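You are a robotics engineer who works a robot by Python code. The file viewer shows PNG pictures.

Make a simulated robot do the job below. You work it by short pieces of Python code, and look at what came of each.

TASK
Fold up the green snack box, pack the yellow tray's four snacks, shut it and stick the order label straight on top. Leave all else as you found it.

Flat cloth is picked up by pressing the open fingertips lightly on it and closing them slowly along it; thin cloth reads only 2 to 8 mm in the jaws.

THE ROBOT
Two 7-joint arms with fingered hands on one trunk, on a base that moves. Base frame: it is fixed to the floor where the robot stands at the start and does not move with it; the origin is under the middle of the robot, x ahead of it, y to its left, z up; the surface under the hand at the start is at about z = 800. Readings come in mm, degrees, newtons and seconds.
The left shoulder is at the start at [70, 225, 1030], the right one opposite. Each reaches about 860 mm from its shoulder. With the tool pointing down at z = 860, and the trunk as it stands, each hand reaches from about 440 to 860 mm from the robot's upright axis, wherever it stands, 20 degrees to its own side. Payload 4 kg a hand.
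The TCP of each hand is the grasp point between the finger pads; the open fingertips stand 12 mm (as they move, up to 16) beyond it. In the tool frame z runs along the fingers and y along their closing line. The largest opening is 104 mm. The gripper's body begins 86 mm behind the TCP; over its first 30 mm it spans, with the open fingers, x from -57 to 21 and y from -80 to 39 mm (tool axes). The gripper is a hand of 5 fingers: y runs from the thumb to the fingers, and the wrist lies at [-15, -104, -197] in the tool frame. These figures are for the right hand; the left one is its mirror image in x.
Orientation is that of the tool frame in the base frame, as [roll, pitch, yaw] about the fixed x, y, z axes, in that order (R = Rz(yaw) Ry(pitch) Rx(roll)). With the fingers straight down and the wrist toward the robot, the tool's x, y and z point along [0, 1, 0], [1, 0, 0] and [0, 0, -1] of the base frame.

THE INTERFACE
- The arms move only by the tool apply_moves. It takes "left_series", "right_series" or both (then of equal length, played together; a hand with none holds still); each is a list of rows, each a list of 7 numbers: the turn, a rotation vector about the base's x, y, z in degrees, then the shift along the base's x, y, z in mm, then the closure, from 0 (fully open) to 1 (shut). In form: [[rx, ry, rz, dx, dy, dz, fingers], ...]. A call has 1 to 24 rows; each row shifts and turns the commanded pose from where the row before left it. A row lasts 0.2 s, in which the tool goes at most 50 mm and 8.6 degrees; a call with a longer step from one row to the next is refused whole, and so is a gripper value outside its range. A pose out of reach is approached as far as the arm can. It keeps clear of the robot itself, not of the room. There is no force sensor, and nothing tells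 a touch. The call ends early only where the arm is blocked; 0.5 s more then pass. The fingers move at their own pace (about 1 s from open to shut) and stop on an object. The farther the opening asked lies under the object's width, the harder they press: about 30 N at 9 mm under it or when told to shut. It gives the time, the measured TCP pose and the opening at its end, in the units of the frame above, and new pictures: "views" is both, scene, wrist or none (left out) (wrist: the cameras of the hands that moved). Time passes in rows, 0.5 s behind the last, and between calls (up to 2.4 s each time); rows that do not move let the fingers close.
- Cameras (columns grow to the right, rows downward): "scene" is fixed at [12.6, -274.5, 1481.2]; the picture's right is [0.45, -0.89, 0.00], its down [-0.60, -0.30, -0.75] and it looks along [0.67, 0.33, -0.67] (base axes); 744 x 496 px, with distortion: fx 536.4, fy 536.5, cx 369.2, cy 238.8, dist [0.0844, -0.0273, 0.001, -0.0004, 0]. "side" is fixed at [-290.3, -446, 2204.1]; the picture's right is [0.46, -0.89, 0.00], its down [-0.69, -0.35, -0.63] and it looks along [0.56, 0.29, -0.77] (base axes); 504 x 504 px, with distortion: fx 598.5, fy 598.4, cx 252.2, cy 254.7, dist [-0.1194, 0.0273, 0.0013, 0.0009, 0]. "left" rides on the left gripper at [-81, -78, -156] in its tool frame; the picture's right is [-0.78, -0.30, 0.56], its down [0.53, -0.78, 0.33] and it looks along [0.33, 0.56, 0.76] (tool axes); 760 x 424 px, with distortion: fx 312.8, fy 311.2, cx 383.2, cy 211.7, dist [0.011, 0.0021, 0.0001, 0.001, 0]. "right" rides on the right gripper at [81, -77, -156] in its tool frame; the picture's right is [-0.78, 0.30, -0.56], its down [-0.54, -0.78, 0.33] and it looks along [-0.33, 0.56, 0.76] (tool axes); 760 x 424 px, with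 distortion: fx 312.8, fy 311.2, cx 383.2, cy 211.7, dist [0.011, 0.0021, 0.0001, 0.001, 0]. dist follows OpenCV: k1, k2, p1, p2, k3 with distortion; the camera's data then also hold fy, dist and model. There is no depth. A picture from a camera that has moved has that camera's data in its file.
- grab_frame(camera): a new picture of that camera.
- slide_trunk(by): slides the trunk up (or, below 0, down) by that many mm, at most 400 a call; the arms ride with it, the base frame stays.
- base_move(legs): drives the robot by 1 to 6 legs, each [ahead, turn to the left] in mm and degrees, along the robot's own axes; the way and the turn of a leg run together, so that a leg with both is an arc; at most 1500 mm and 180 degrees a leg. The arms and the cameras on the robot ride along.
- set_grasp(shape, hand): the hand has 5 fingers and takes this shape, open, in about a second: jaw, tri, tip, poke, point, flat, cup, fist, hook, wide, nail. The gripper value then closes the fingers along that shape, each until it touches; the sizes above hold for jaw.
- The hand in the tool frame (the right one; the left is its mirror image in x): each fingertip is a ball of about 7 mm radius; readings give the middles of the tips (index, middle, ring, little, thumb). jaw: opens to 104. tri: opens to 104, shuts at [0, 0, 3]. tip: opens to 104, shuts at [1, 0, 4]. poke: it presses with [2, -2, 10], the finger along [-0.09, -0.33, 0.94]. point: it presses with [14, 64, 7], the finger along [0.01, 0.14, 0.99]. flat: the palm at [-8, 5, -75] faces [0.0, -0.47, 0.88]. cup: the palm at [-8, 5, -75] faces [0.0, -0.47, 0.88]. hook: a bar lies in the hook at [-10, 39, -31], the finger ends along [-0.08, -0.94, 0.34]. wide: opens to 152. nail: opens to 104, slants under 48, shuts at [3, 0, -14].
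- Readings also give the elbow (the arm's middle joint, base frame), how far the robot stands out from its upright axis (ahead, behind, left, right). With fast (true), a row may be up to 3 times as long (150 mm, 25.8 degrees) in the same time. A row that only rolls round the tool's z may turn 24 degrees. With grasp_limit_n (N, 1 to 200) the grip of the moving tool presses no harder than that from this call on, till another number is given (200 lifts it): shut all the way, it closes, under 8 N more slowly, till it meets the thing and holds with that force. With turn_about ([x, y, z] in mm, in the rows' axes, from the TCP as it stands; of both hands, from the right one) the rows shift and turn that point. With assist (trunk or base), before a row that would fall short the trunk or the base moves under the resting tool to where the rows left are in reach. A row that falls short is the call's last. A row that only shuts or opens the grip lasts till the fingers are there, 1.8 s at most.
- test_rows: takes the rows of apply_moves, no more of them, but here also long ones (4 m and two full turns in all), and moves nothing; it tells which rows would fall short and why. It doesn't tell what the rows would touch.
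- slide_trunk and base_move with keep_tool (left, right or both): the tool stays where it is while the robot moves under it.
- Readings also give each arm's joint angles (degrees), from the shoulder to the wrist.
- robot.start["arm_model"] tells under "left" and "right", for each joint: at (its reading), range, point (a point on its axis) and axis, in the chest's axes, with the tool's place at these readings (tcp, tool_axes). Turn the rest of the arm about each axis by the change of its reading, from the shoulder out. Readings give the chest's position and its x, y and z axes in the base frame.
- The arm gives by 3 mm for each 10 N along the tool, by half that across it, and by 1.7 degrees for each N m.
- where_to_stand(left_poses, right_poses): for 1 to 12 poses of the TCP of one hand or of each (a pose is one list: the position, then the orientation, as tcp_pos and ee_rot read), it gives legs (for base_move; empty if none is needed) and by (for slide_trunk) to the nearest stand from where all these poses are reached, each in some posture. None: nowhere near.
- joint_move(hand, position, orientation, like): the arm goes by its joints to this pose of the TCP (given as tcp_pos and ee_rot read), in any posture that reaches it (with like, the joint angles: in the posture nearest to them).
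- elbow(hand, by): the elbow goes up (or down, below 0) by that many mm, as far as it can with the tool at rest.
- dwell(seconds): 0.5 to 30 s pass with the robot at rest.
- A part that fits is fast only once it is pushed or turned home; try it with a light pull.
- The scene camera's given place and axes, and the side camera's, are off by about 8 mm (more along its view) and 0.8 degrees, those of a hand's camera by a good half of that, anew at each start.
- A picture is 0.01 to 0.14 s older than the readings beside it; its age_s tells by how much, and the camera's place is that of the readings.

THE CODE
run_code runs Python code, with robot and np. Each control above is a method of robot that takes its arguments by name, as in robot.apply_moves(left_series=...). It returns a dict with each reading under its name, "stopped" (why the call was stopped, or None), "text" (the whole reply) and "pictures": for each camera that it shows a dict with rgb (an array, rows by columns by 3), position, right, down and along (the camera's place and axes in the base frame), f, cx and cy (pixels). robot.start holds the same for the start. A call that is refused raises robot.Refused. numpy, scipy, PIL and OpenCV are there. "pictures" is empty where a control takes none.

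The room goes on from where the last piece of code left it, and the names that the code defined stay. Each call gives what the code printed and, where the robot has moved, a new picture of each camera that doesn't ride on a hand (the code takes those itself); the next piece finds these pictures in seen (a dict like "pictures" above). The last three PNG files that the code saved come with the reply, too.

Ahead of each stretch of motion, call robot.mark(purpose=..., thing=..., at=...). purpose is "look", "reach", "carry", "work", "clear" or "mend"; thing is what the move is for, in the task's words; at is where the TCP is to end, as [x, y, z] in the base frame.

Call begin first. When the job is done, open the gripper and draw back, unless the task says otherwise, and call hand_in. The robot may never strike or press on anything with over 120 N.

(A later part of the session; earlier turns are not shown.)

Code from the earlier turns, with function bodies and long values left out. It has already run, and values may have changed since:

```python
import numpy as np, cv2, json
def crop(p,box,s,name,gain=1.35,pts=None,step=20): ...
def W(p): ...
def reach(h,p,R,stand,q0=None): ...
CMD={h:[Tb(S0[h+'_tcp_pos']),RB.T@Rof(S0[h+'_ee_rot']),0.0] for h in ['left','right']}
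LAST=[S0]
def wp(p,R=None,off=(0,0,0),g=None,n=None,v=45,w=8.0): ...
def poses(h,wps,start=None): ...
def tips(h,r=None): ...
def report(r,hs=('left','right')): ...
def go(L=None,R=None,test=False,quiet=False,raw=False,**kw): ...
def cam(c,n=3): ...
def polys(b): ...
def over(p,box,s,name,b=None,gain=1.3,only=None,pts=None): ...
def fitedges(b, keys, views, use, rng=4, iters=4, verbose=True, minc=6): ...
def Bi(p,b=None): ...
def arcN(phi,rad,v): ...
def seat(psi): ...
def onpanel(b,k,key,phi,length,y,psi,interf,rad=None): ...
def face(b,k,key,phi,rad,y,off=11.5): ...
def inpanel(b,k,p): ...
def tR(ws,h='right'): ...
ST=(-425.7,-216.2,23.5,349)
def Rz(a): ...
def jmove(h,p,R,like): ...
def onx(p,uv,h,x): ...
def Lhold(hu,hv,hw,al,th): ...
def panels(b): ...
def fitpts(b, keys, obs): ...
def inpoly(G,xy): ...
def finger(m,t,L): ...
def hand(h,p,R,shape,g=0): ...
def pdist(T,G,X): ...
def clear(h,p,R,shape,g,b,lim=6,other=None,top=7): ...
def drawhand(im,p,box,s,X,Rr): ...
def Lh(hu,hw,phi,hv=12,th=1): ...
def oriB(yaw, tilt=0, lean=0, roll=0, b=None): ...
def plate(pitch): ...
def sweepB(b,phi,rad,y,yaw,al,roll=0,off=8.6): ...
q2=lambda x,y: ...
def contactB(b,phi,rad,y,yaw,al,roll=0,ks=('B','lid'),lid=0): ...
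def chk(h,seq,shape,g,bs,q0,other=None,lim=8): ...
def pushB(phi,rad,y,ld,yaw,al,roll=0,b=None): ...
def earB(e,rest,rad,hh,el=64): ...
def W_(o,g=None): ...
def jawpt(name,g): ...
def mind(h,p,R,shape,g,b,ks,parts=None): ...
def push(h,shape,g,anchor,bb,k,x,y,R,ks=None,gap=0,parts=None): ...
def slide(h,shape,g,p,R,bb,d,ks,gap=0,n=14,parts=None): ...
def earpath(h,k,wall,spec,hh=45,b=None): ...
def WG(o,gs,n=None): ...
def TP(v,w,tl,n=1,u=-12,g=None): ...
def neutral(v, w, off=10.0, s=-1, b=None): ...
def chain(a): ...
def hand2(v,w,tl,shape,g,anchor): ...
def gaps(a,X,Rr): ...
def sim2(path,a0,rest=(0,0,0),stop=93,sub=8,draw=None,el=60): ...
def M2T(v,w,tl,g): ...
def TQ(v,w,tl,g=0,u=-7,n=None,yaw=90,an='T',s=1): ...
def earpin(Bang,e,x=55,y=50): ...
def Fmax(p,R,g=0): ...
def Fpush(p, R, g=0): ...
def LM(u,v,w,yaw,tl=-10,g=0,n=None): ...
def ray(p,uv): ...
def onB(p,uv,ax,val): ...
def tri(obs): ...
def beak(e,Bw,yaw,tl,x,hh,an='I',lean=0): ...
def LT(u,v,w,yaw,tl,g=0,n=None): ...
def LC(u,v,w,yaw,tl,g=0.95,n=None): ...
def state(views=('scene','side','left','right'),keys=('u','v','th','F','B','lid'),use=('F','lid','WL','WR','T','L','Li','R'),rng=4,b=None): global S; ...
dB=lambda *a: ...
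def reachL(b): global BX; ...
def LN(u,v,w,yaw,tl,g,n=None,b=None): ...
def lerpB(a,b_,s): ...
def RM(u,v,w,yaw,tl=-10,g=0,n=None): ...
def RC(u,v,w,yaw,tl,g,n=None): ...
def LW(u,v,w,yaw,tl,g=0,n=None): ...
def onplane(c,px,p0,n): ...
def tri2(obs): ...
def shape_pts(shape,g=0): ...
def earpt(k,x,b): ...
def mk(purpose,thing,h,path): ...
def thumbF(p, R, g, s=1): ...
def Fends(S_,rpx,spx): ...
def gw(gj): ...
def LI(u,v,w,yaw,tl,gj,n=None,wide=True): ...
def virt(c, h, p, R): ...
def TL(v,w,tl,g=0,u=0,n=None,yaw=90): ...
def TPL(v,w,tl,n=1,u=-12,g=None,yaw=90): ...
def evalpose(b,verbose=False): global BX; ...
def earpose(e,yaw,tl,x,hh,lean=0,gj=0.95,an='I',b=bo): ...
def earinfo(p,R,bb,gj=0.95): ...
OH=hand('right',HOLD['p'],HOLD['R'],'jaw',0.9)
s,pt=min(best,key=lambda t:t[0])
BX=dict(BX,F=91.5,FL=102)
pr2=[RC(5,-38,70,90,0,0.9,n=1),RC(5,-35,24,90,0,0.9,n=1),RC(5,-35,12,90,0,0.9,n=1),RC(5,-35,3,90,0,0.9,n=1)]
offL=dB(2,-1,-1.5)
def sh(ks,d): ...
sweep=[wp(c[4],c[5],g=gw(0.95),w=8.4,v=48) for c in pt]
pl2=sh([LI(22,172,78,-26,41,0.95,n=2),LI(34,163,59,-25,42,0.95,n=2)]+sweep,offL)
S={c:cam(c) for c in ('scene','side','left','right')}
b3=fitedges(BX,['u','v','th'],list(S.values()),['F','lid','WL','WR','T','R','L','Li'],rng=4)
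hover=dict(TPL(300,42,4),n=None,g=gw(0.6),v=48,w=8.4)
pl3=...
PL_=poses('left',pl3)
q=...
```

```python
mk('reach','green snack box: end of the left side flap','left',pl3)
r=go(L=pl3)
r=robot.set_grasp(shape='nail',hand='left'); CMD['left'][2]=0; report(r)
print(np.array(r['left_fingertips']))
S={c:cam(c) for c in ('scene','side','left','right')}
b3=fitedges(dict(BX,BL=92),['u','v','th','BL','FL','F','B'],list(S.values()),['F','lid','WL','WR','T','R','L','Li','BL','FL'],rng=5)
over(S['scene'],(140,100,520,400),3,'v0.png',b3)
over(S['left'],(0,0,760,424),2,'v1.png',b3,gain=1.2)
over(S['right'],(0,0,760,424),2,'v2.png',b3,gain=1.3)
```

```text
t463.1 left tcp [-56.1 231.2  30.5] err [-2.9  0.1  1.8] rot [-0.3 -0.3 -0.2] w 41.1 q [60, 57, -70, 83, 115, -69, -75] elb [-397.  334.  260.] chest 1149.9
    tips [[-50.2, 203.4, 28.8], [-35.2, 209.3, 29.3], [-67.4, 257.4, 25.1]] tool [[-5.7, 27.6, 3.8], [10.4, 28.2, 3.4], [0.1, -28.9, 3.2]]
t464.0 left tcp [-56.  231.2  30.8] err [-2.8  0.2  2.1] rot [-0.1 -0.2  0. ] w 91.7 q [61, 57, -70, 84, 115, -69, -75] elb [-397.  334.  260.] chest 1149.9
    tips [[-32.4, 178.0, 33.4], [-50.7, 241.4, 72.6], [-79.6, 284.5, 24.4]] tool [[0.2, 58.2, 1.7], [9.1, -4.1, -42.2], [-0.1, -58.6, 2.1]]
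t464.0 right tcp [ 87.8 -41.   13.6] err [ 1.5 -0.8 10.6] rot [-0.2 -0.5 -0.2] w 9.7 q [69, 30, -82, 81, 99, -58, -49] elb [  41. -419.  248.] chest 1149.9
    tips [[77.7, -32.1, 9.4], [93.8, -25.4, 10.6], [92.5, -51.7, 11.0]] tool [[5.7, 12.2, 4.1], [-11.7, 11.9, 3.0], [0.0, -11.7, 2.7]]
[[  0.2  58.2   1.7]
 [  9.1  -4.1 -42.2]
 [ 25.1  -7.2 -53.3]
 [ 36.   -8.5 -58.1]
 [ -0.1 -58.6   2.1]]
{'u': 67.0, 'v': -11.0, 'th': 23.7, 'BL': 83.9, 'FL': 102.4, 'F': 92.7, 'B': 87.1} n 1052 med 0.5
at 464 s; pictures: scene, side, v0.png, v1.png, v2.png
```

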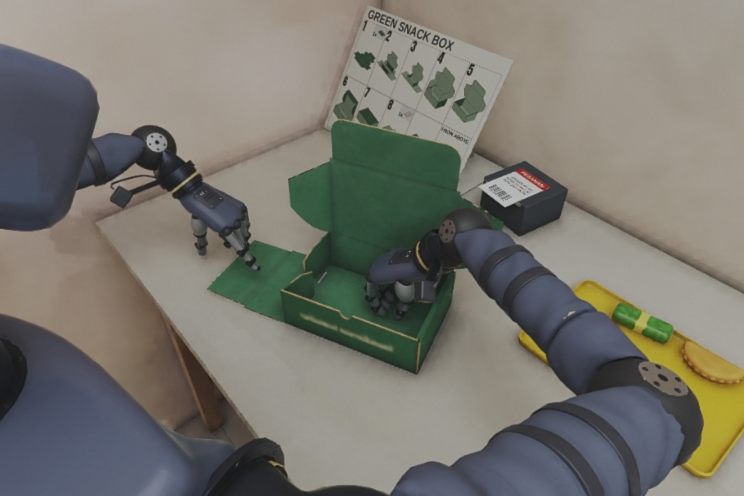

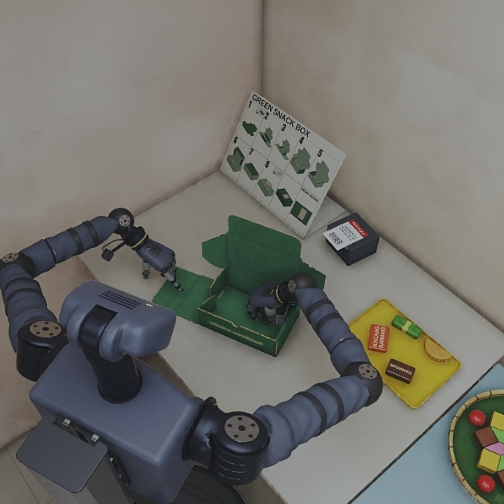

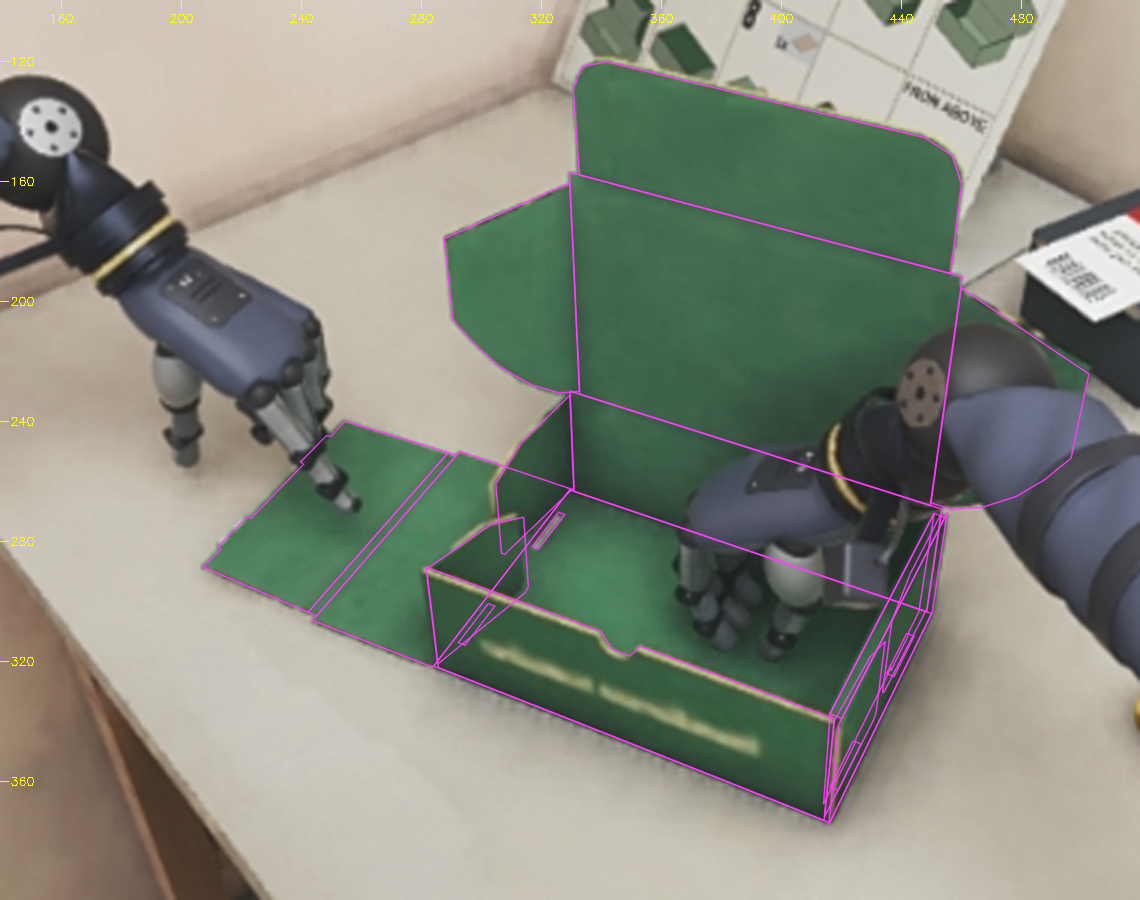

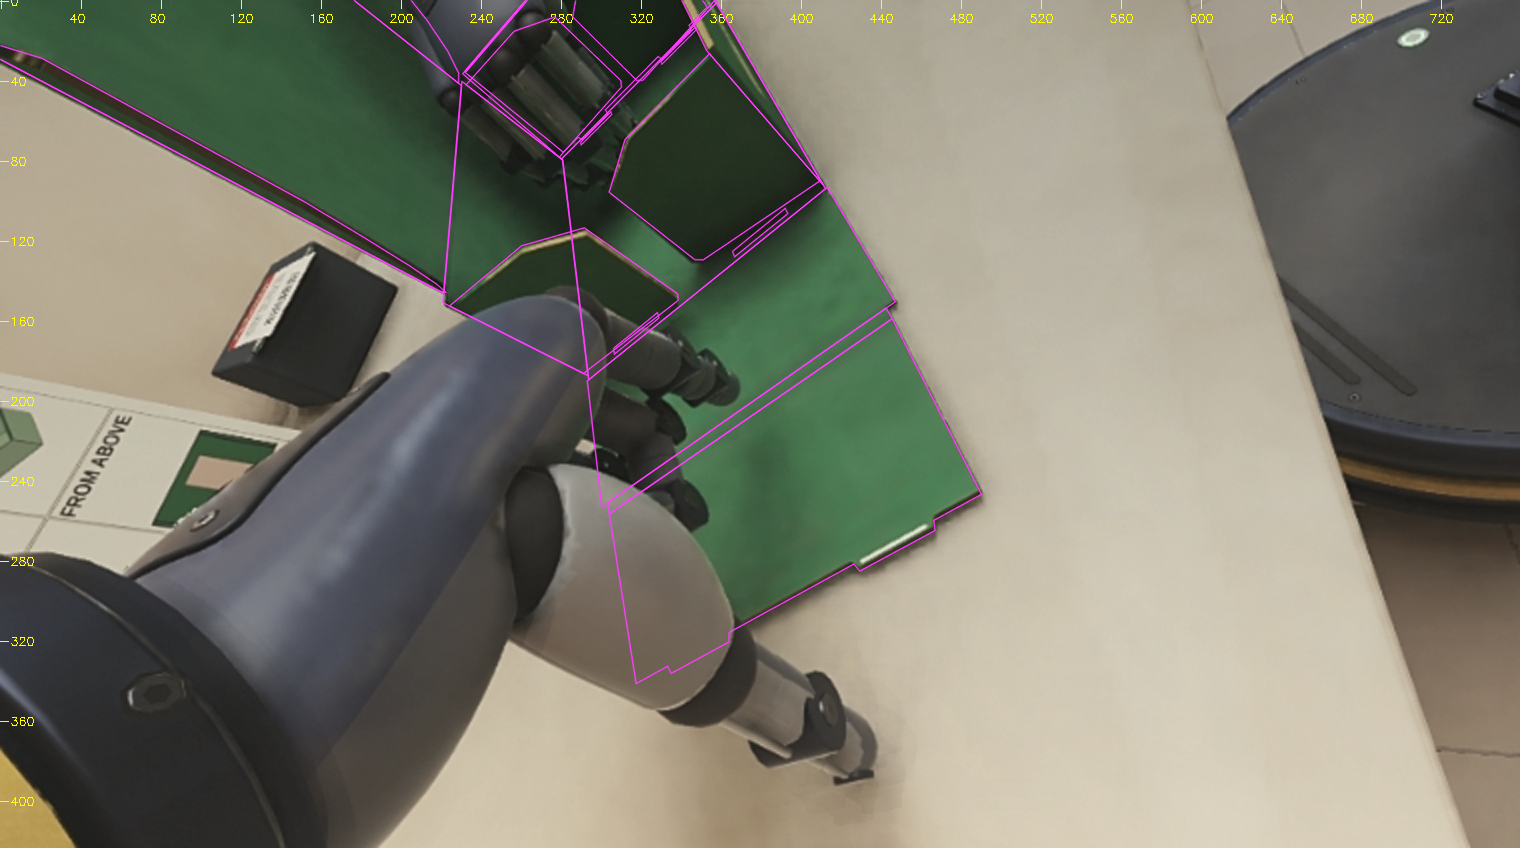

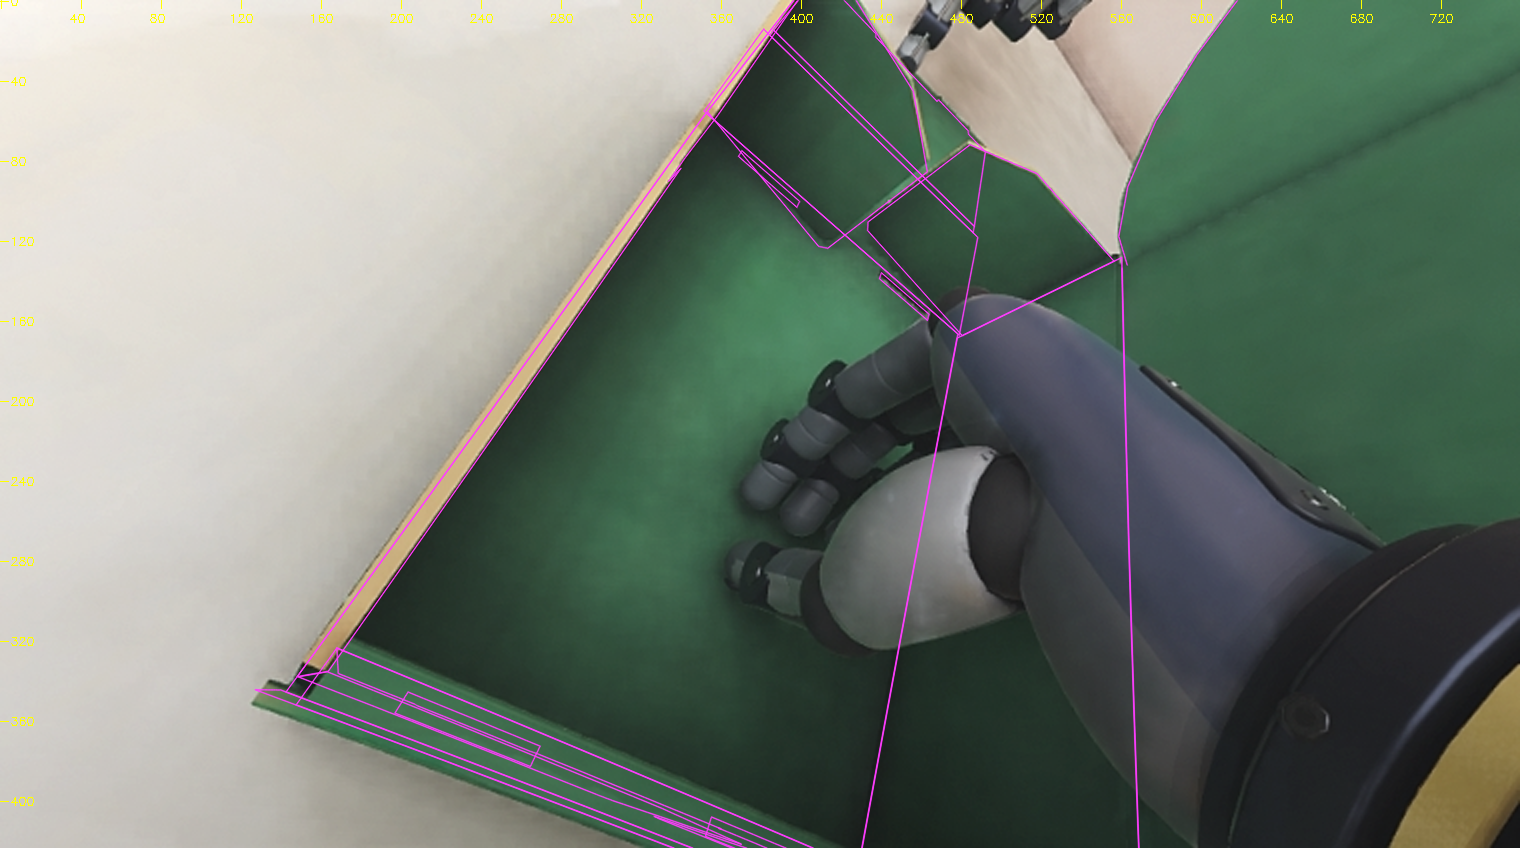

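```python
BX=dict(b3,F=91.5)
oL=np.array([2.5,-1.3,-2.1])
def NL(v,w,tl=4,n=1,g=0.57): return TPL(v+oL[1],w+oL[2],tl,n=n,u=-8+oL[0],g=g)
pl=[NL(297,30,n=2),NL(294,12,n=2),NL(292,6.3,n=1),NL(284.3,6.3,n=2)]
mk('reach','green snack box: end of the left side flap','left',pl)
r=go(L=pl); print(np.array(r['left_fingertips'])[[0,4]],[Bi(x).round(1).tolist() for x in tips('left')[[0,4]]])
S={c:cam(c) for c in ('scene','side','left','right')}
over(S['left'],(300,180,520,360),5,'v1.png',BX,gain=1.2,only=['Li'],pts=tips('left')[[0,4]])
crop(S['scene'],(170,200,300,310),7,'v0.png')
```

```text
t466.2 left tcp [-42.6 218.8  -5.5] err [-1.9  1.3  3.6] rot [ 0.1 -0.3  0.2] w 44.3 q [58, 53, -70, 80, 113, -66, -76] elb [-382.  327.  240.] chest 1149.9
    tips [[-31.8, 192.6, 10.5], [-36.6, 228.2, 40.9], [-55.9, 247.0, 8.2]] tool [[-0.7, 29.4, -14.0], [9.5, -2.9, -46.7], [-0.7, -30.1, -15.8]]
[[ -0.7  29.4 -14. ]
 [ -0.7 -30.1 -15.8]] [[-8.8, 226.2, 10.5], [-9.0, 285.6, 8.2]]
at 466 s; pictures: scene, side, v1.png, v0.png
```

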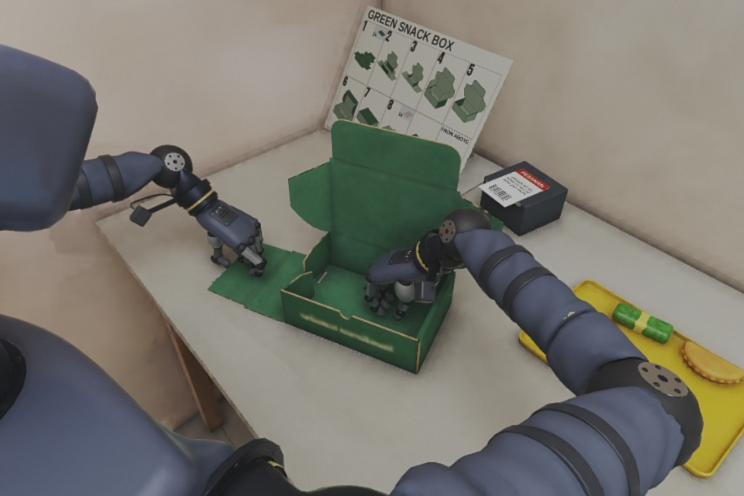

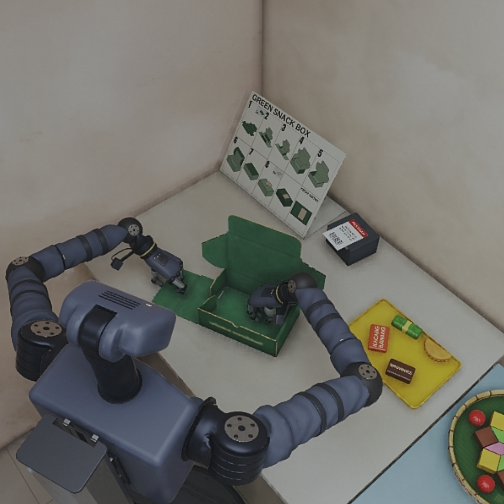

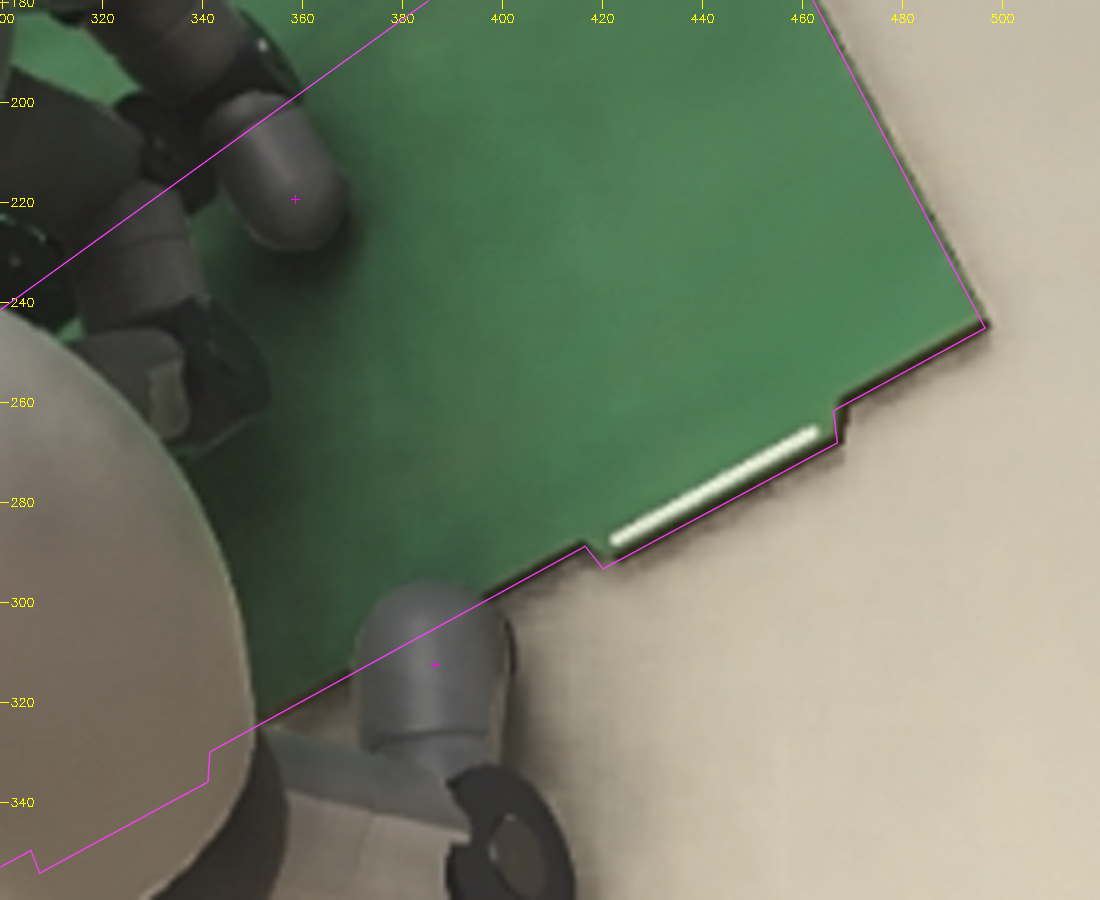

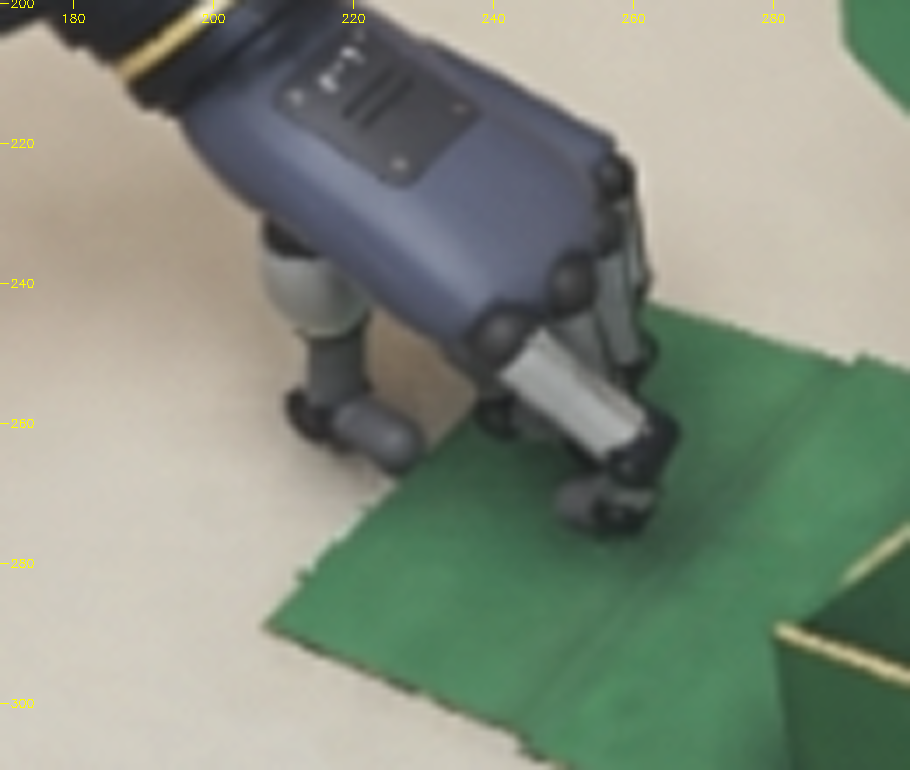

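```python
oL=np.array([2.0,-3.3,-2.1])
pl=[NL(284.0,6.3),NL(282.3,8.3),NL(281.3,13),NL(279.8,20),NL(276.5,30)]
mk('work','green snack box: lift the left side flap','left',pl)
r=go(L=pl); print(np.array(r['left_fingertips'])[[0,4]],[Bi(x).round(1).tolist() for x in tips('left')[[0,4]]])
S={c:cam(c) for c in ('scene','side','left','right')}
over(S['left'],(260,100,560,380),4,'v1.png',BX,gain=1.2,only=['Li','L'],pts=tips('left')[[0,4]])
over(S['scene'],(170,190,320,330),7,'v0.png',BX,only=['Li','L'])
```

```text
t467.7 left tcp [-41.3 213.3  13.4] err [-4.1  5.  -1.2] rot [0.1 0.  0.3] w 45.1 q [60, 54, -71, 82, 113, -66, -74] elb [-382.  328.  251.] chest 1152.0
    tips [[-30.4, 187.1, 29.4], [-35.1, 222.7, 59.8], [-55.7, 241.2, 25.9]] tool [[-0.7, 29.4, -14.0], [9.5, -2.9, -46.7], [-1.8, -30.5, -14.6]]
[[ -0.7  29.4 -14. ]
 [ -1.8 -30.5 -14.6]] [[-9.7, 220.5, 29.4], [-11.1, 280.3, 25.9]]
at 468 s; pictures: scene, side, v1.png, v0.png
```

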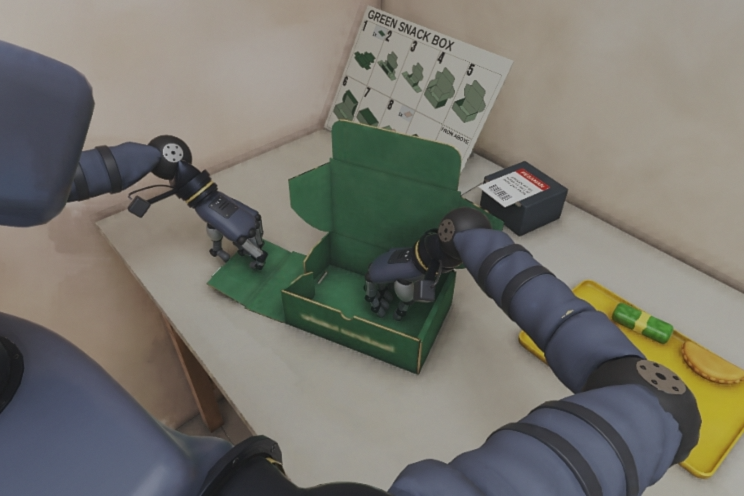

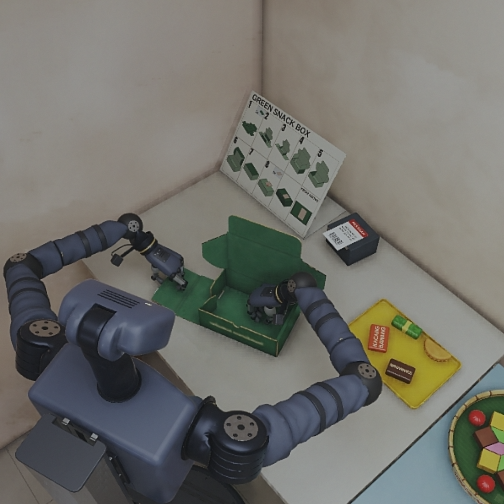

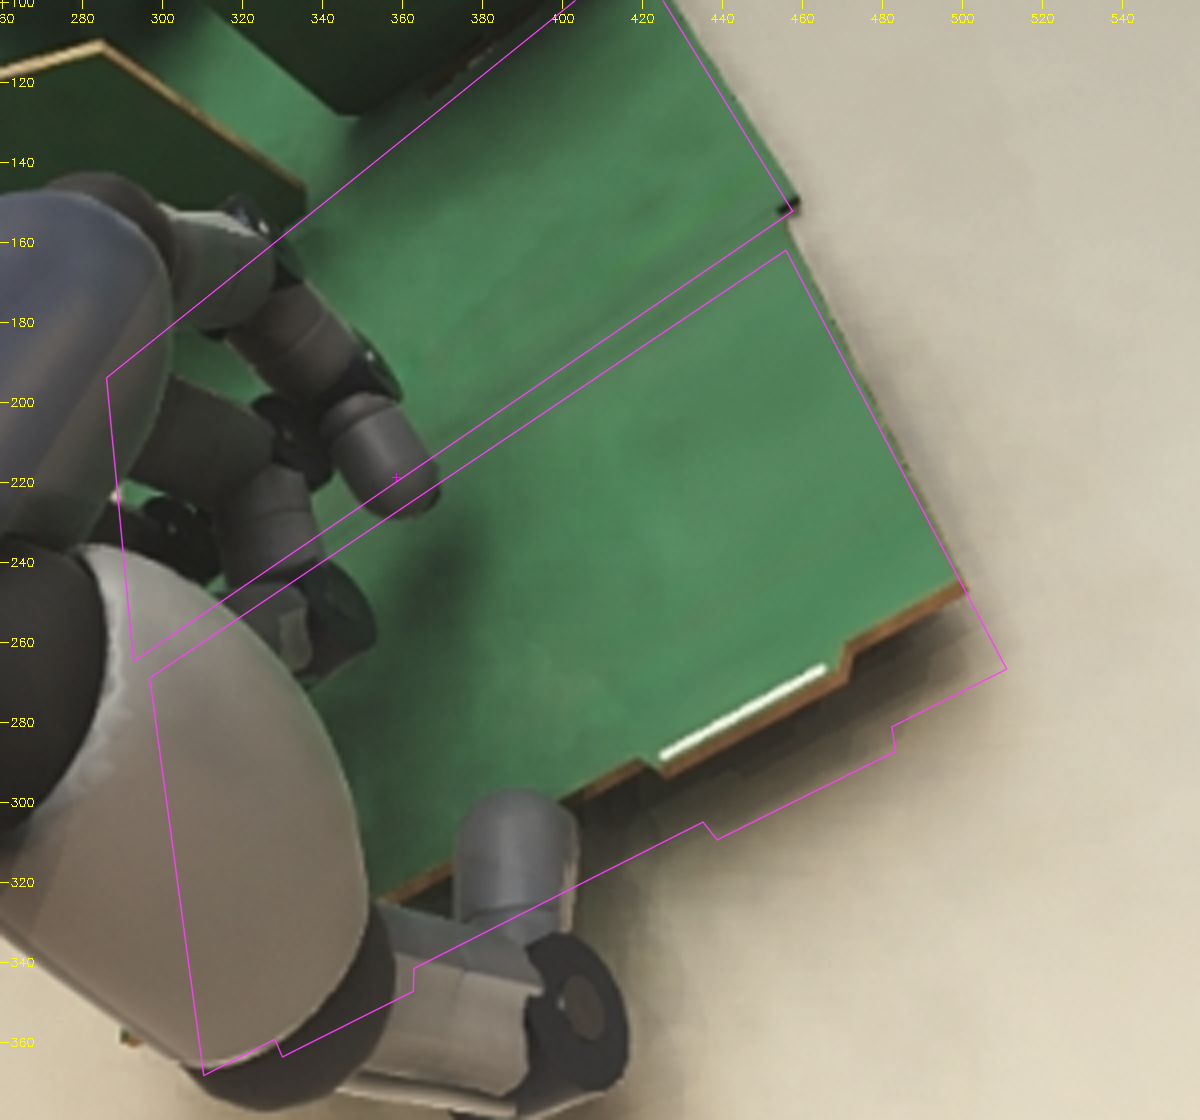

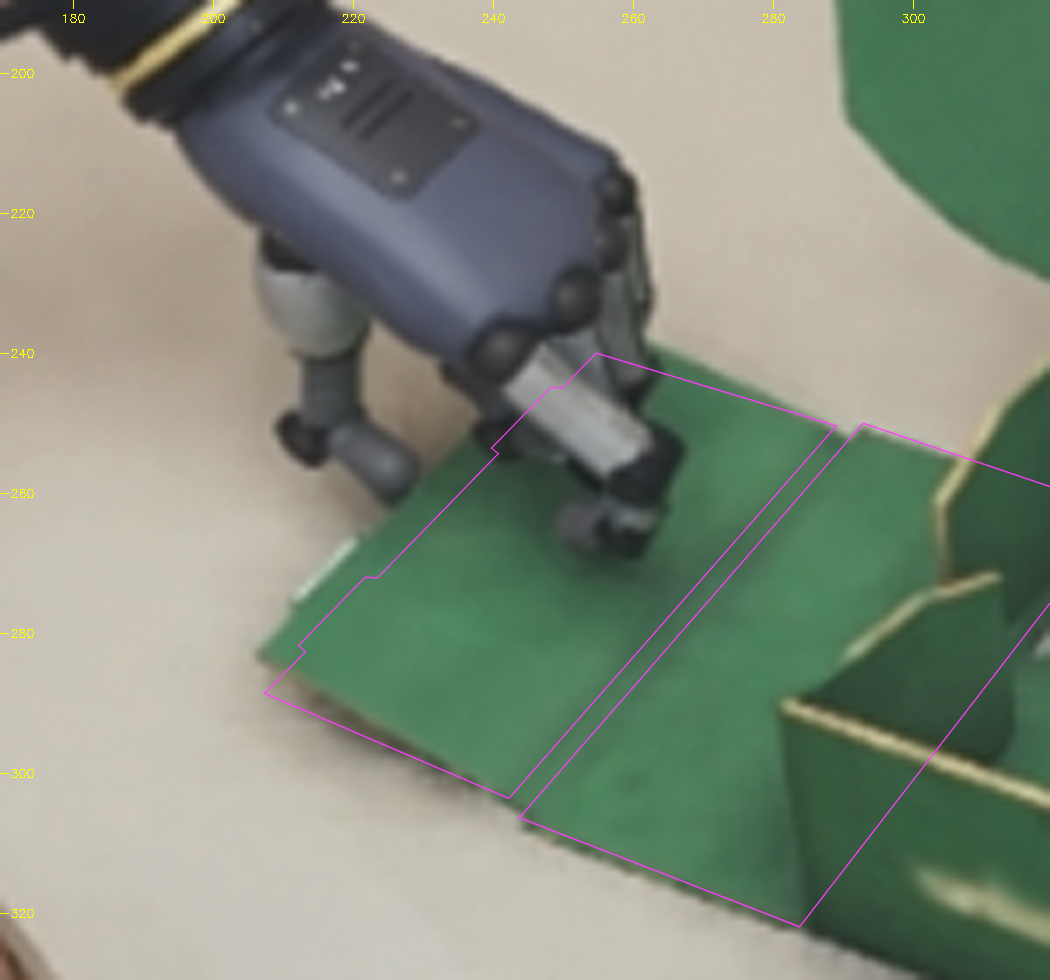

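```python
oL=np.array([2.0,-2.0,-1.0])
pl=[NL(271,42,5),NL(262,55,7),NL(255,62,9),NL(247,67,11),NL(240,70,13),NL(230,73,15),NL(219,76,18)]
mk('work','green snack box: lift the left side flap','left',pl)
r=go(L=pl); print(np.array(r['left_fingertips'])[[0,4]],[Bi(x).round(1).tolist() for x in tips('left')[[0,4]]])
S={c:cam(c) for c in ('scene','side','left','right')}
b3=dict(BX,L=10,Ls=30,Li=38)
over(S['left'],(160,40,620,380),3,'v1.png',b3,gain=1.2,only=['Li','L'],pts=tips('left')[[0,4]])
over(S['scene'],(170,170,340,330),6,'v0.png',b3,only=['Li','L','F'])
```

```text
t469.7 left tcp [-15.3 154.1  76.5] err [-1.6 -0.6  7. ] rot [ 0.5 -0.1  0.3] w 44.1 q [59, 52, -64, 86, 122, -64, -72] elb [-373.  326.  245.] chest 1151.9
    tips [[-6.4, 132.1, 98.7], [-13.7, 173.3, 120.2], [-28.4, 182.7, 81.6]] tool [[-0.7, 29.4, -14.0], [9.5, -2.9, -46.7], [-0.3, -28.4, -14.4]]
[[ -0.7  29.4 -14. ]
 [ -0.3 -28.4 -14.4]] [[-9.8, 160.5, 98.7], [-9.6, 215.7, 81.6]]
at 470 s; pictures: scene, side, v1.png, v0.png
```

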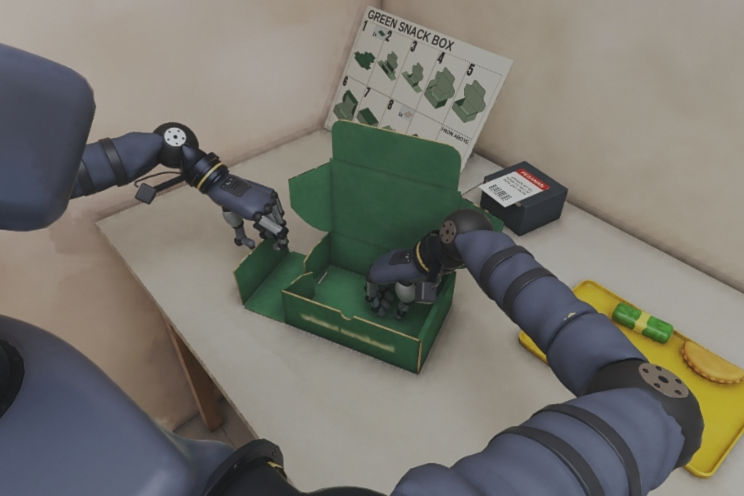

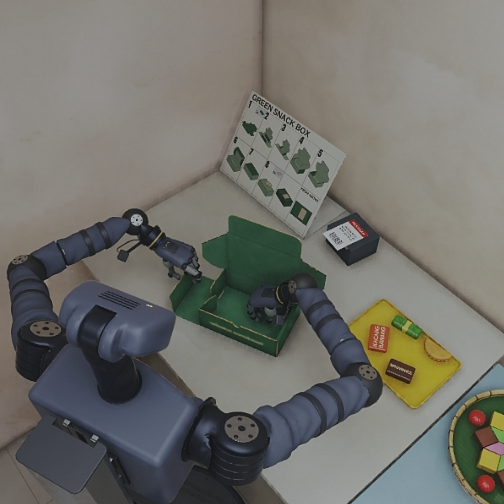

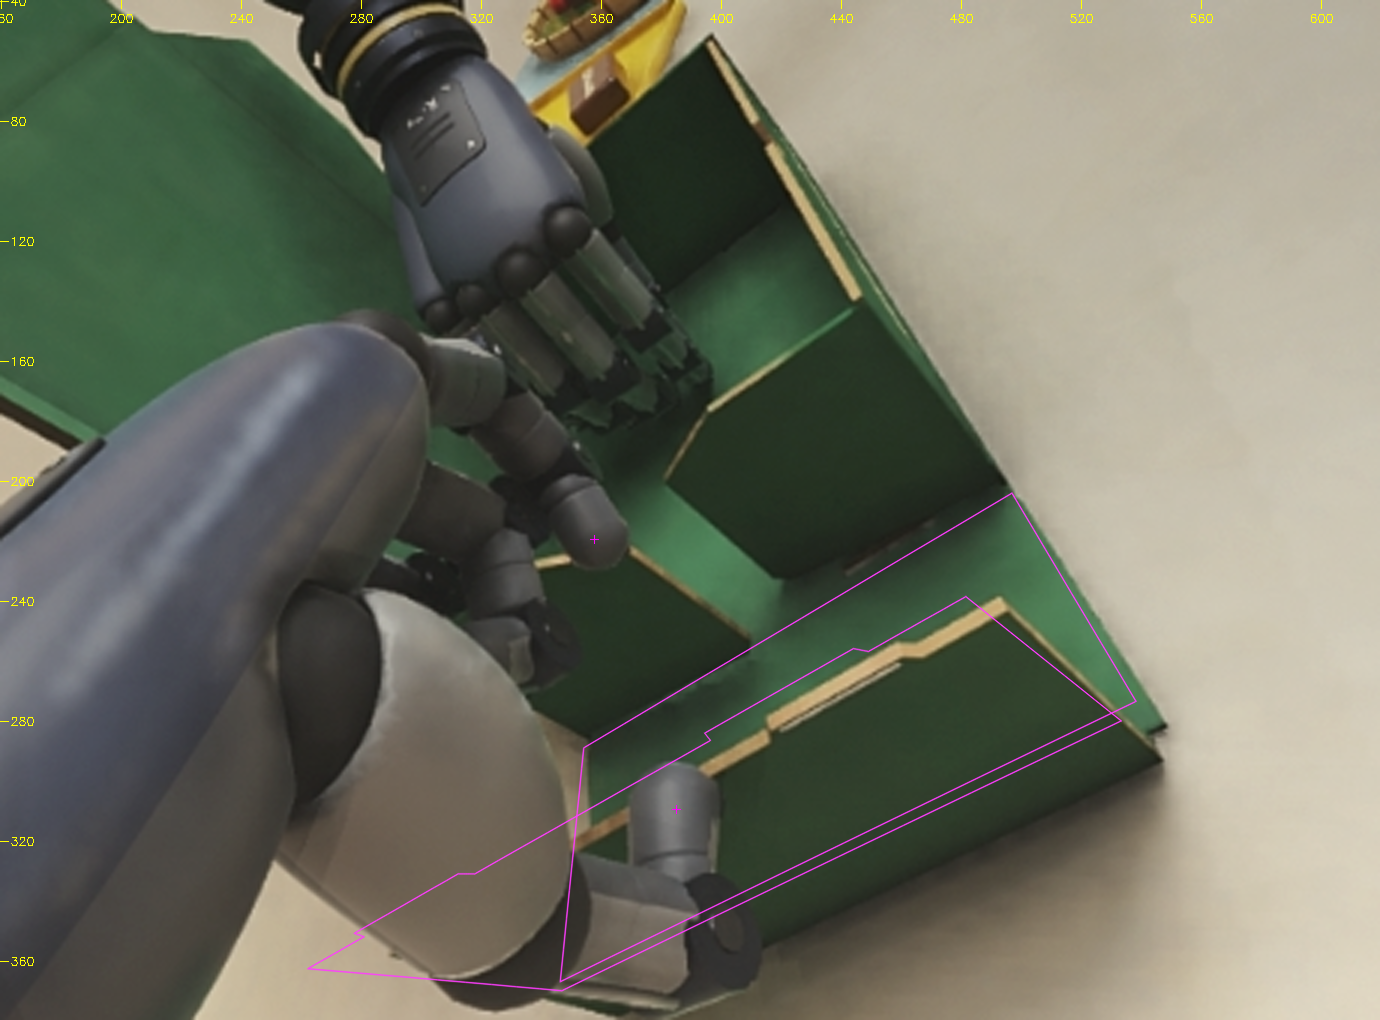

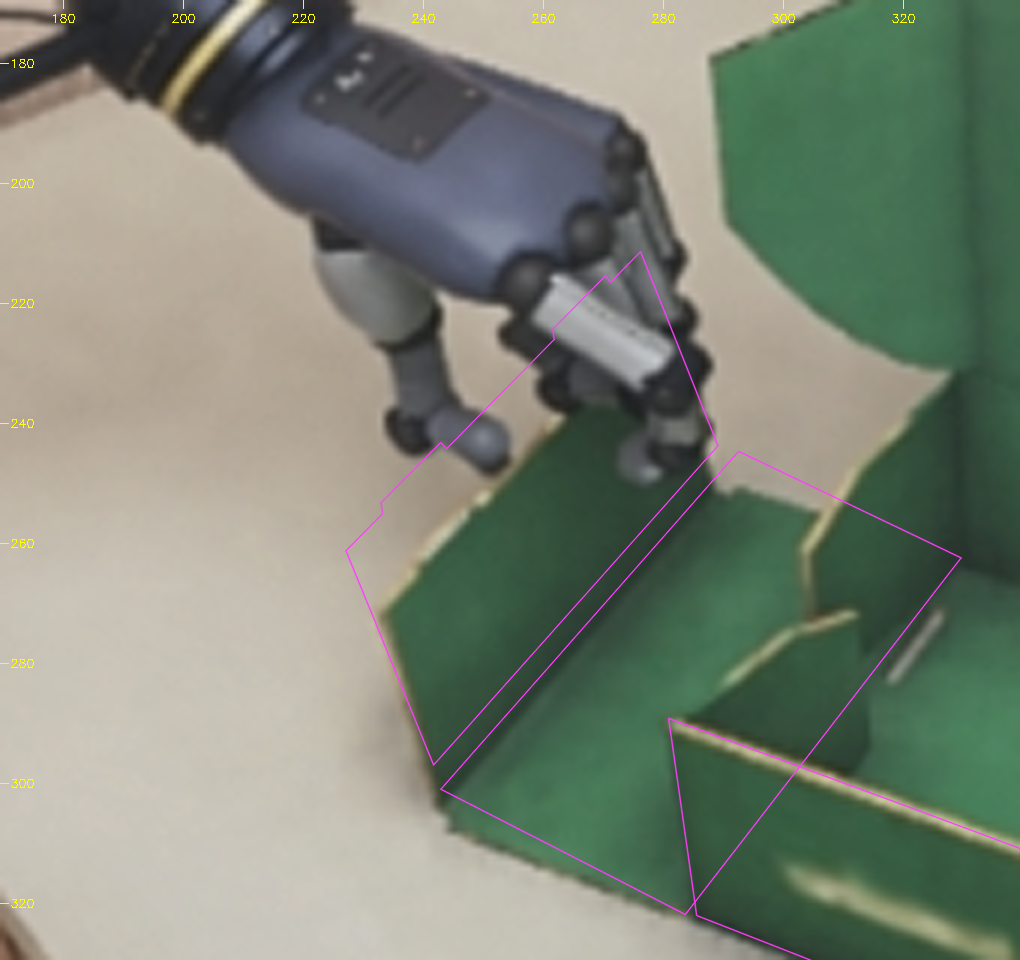

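```python
robot.mark(purpose='reach',thing='green snack box: left outer wall',at=[float(x) for x in W(CMD['left'][0]).round(0)])
r=robot.set_grasp(shape='jaw',hand='left'); CMD['left'][2]=0; report(r,['left'])
print([Bi(x).round(1).tolist() for x in tips('left')[[0,1,4]]])
S={c:cam(c) for c in ('scene','side','left','right')}
b3=fitedges(dict(BX,L=1,Ls=25,Li=30),['L','Li'],[S['scene'],S['left'],S['side']],['L','Li'],rng=8)
over(S['left'],(160,40,620,424),3,'v1.png',b3,gain=1.2,only=['Li','L'],pts=tips('left')[[0,4]])
over(S['scene'],(170,170,340,330),6,'v0.png',b3,only=['Li','L','F'])
```

```text
t470.7 left tcp [-16.5 155.   69.4] err [-2.7  0.4 -0.1] rot [0.5 0.4 0. ] w 97.0 q [58, 52, -65, 86, 122, -65, -73] elb [-372.  326.  241.] chest 1151.2
    tips [[-0.1, 102.6, 82.4], [15.8, 109.1, 82.0], [-37.7, 202.0, 49.9]] tool [[-6.1, 56.0, 4.0], [11.0, 56.3, 4.4], [-0.5, -55.0, 3.2]]
[[-15.8, 131.0, 82.4], [1.3, 130.6, 82.0], [-10.4, 237.1, 49.9]]
{'L': 0.3, 'Li': 41.0} n 207 med 1.1
at 471 s; pictures: scene, side, v1.png, v0.png
```

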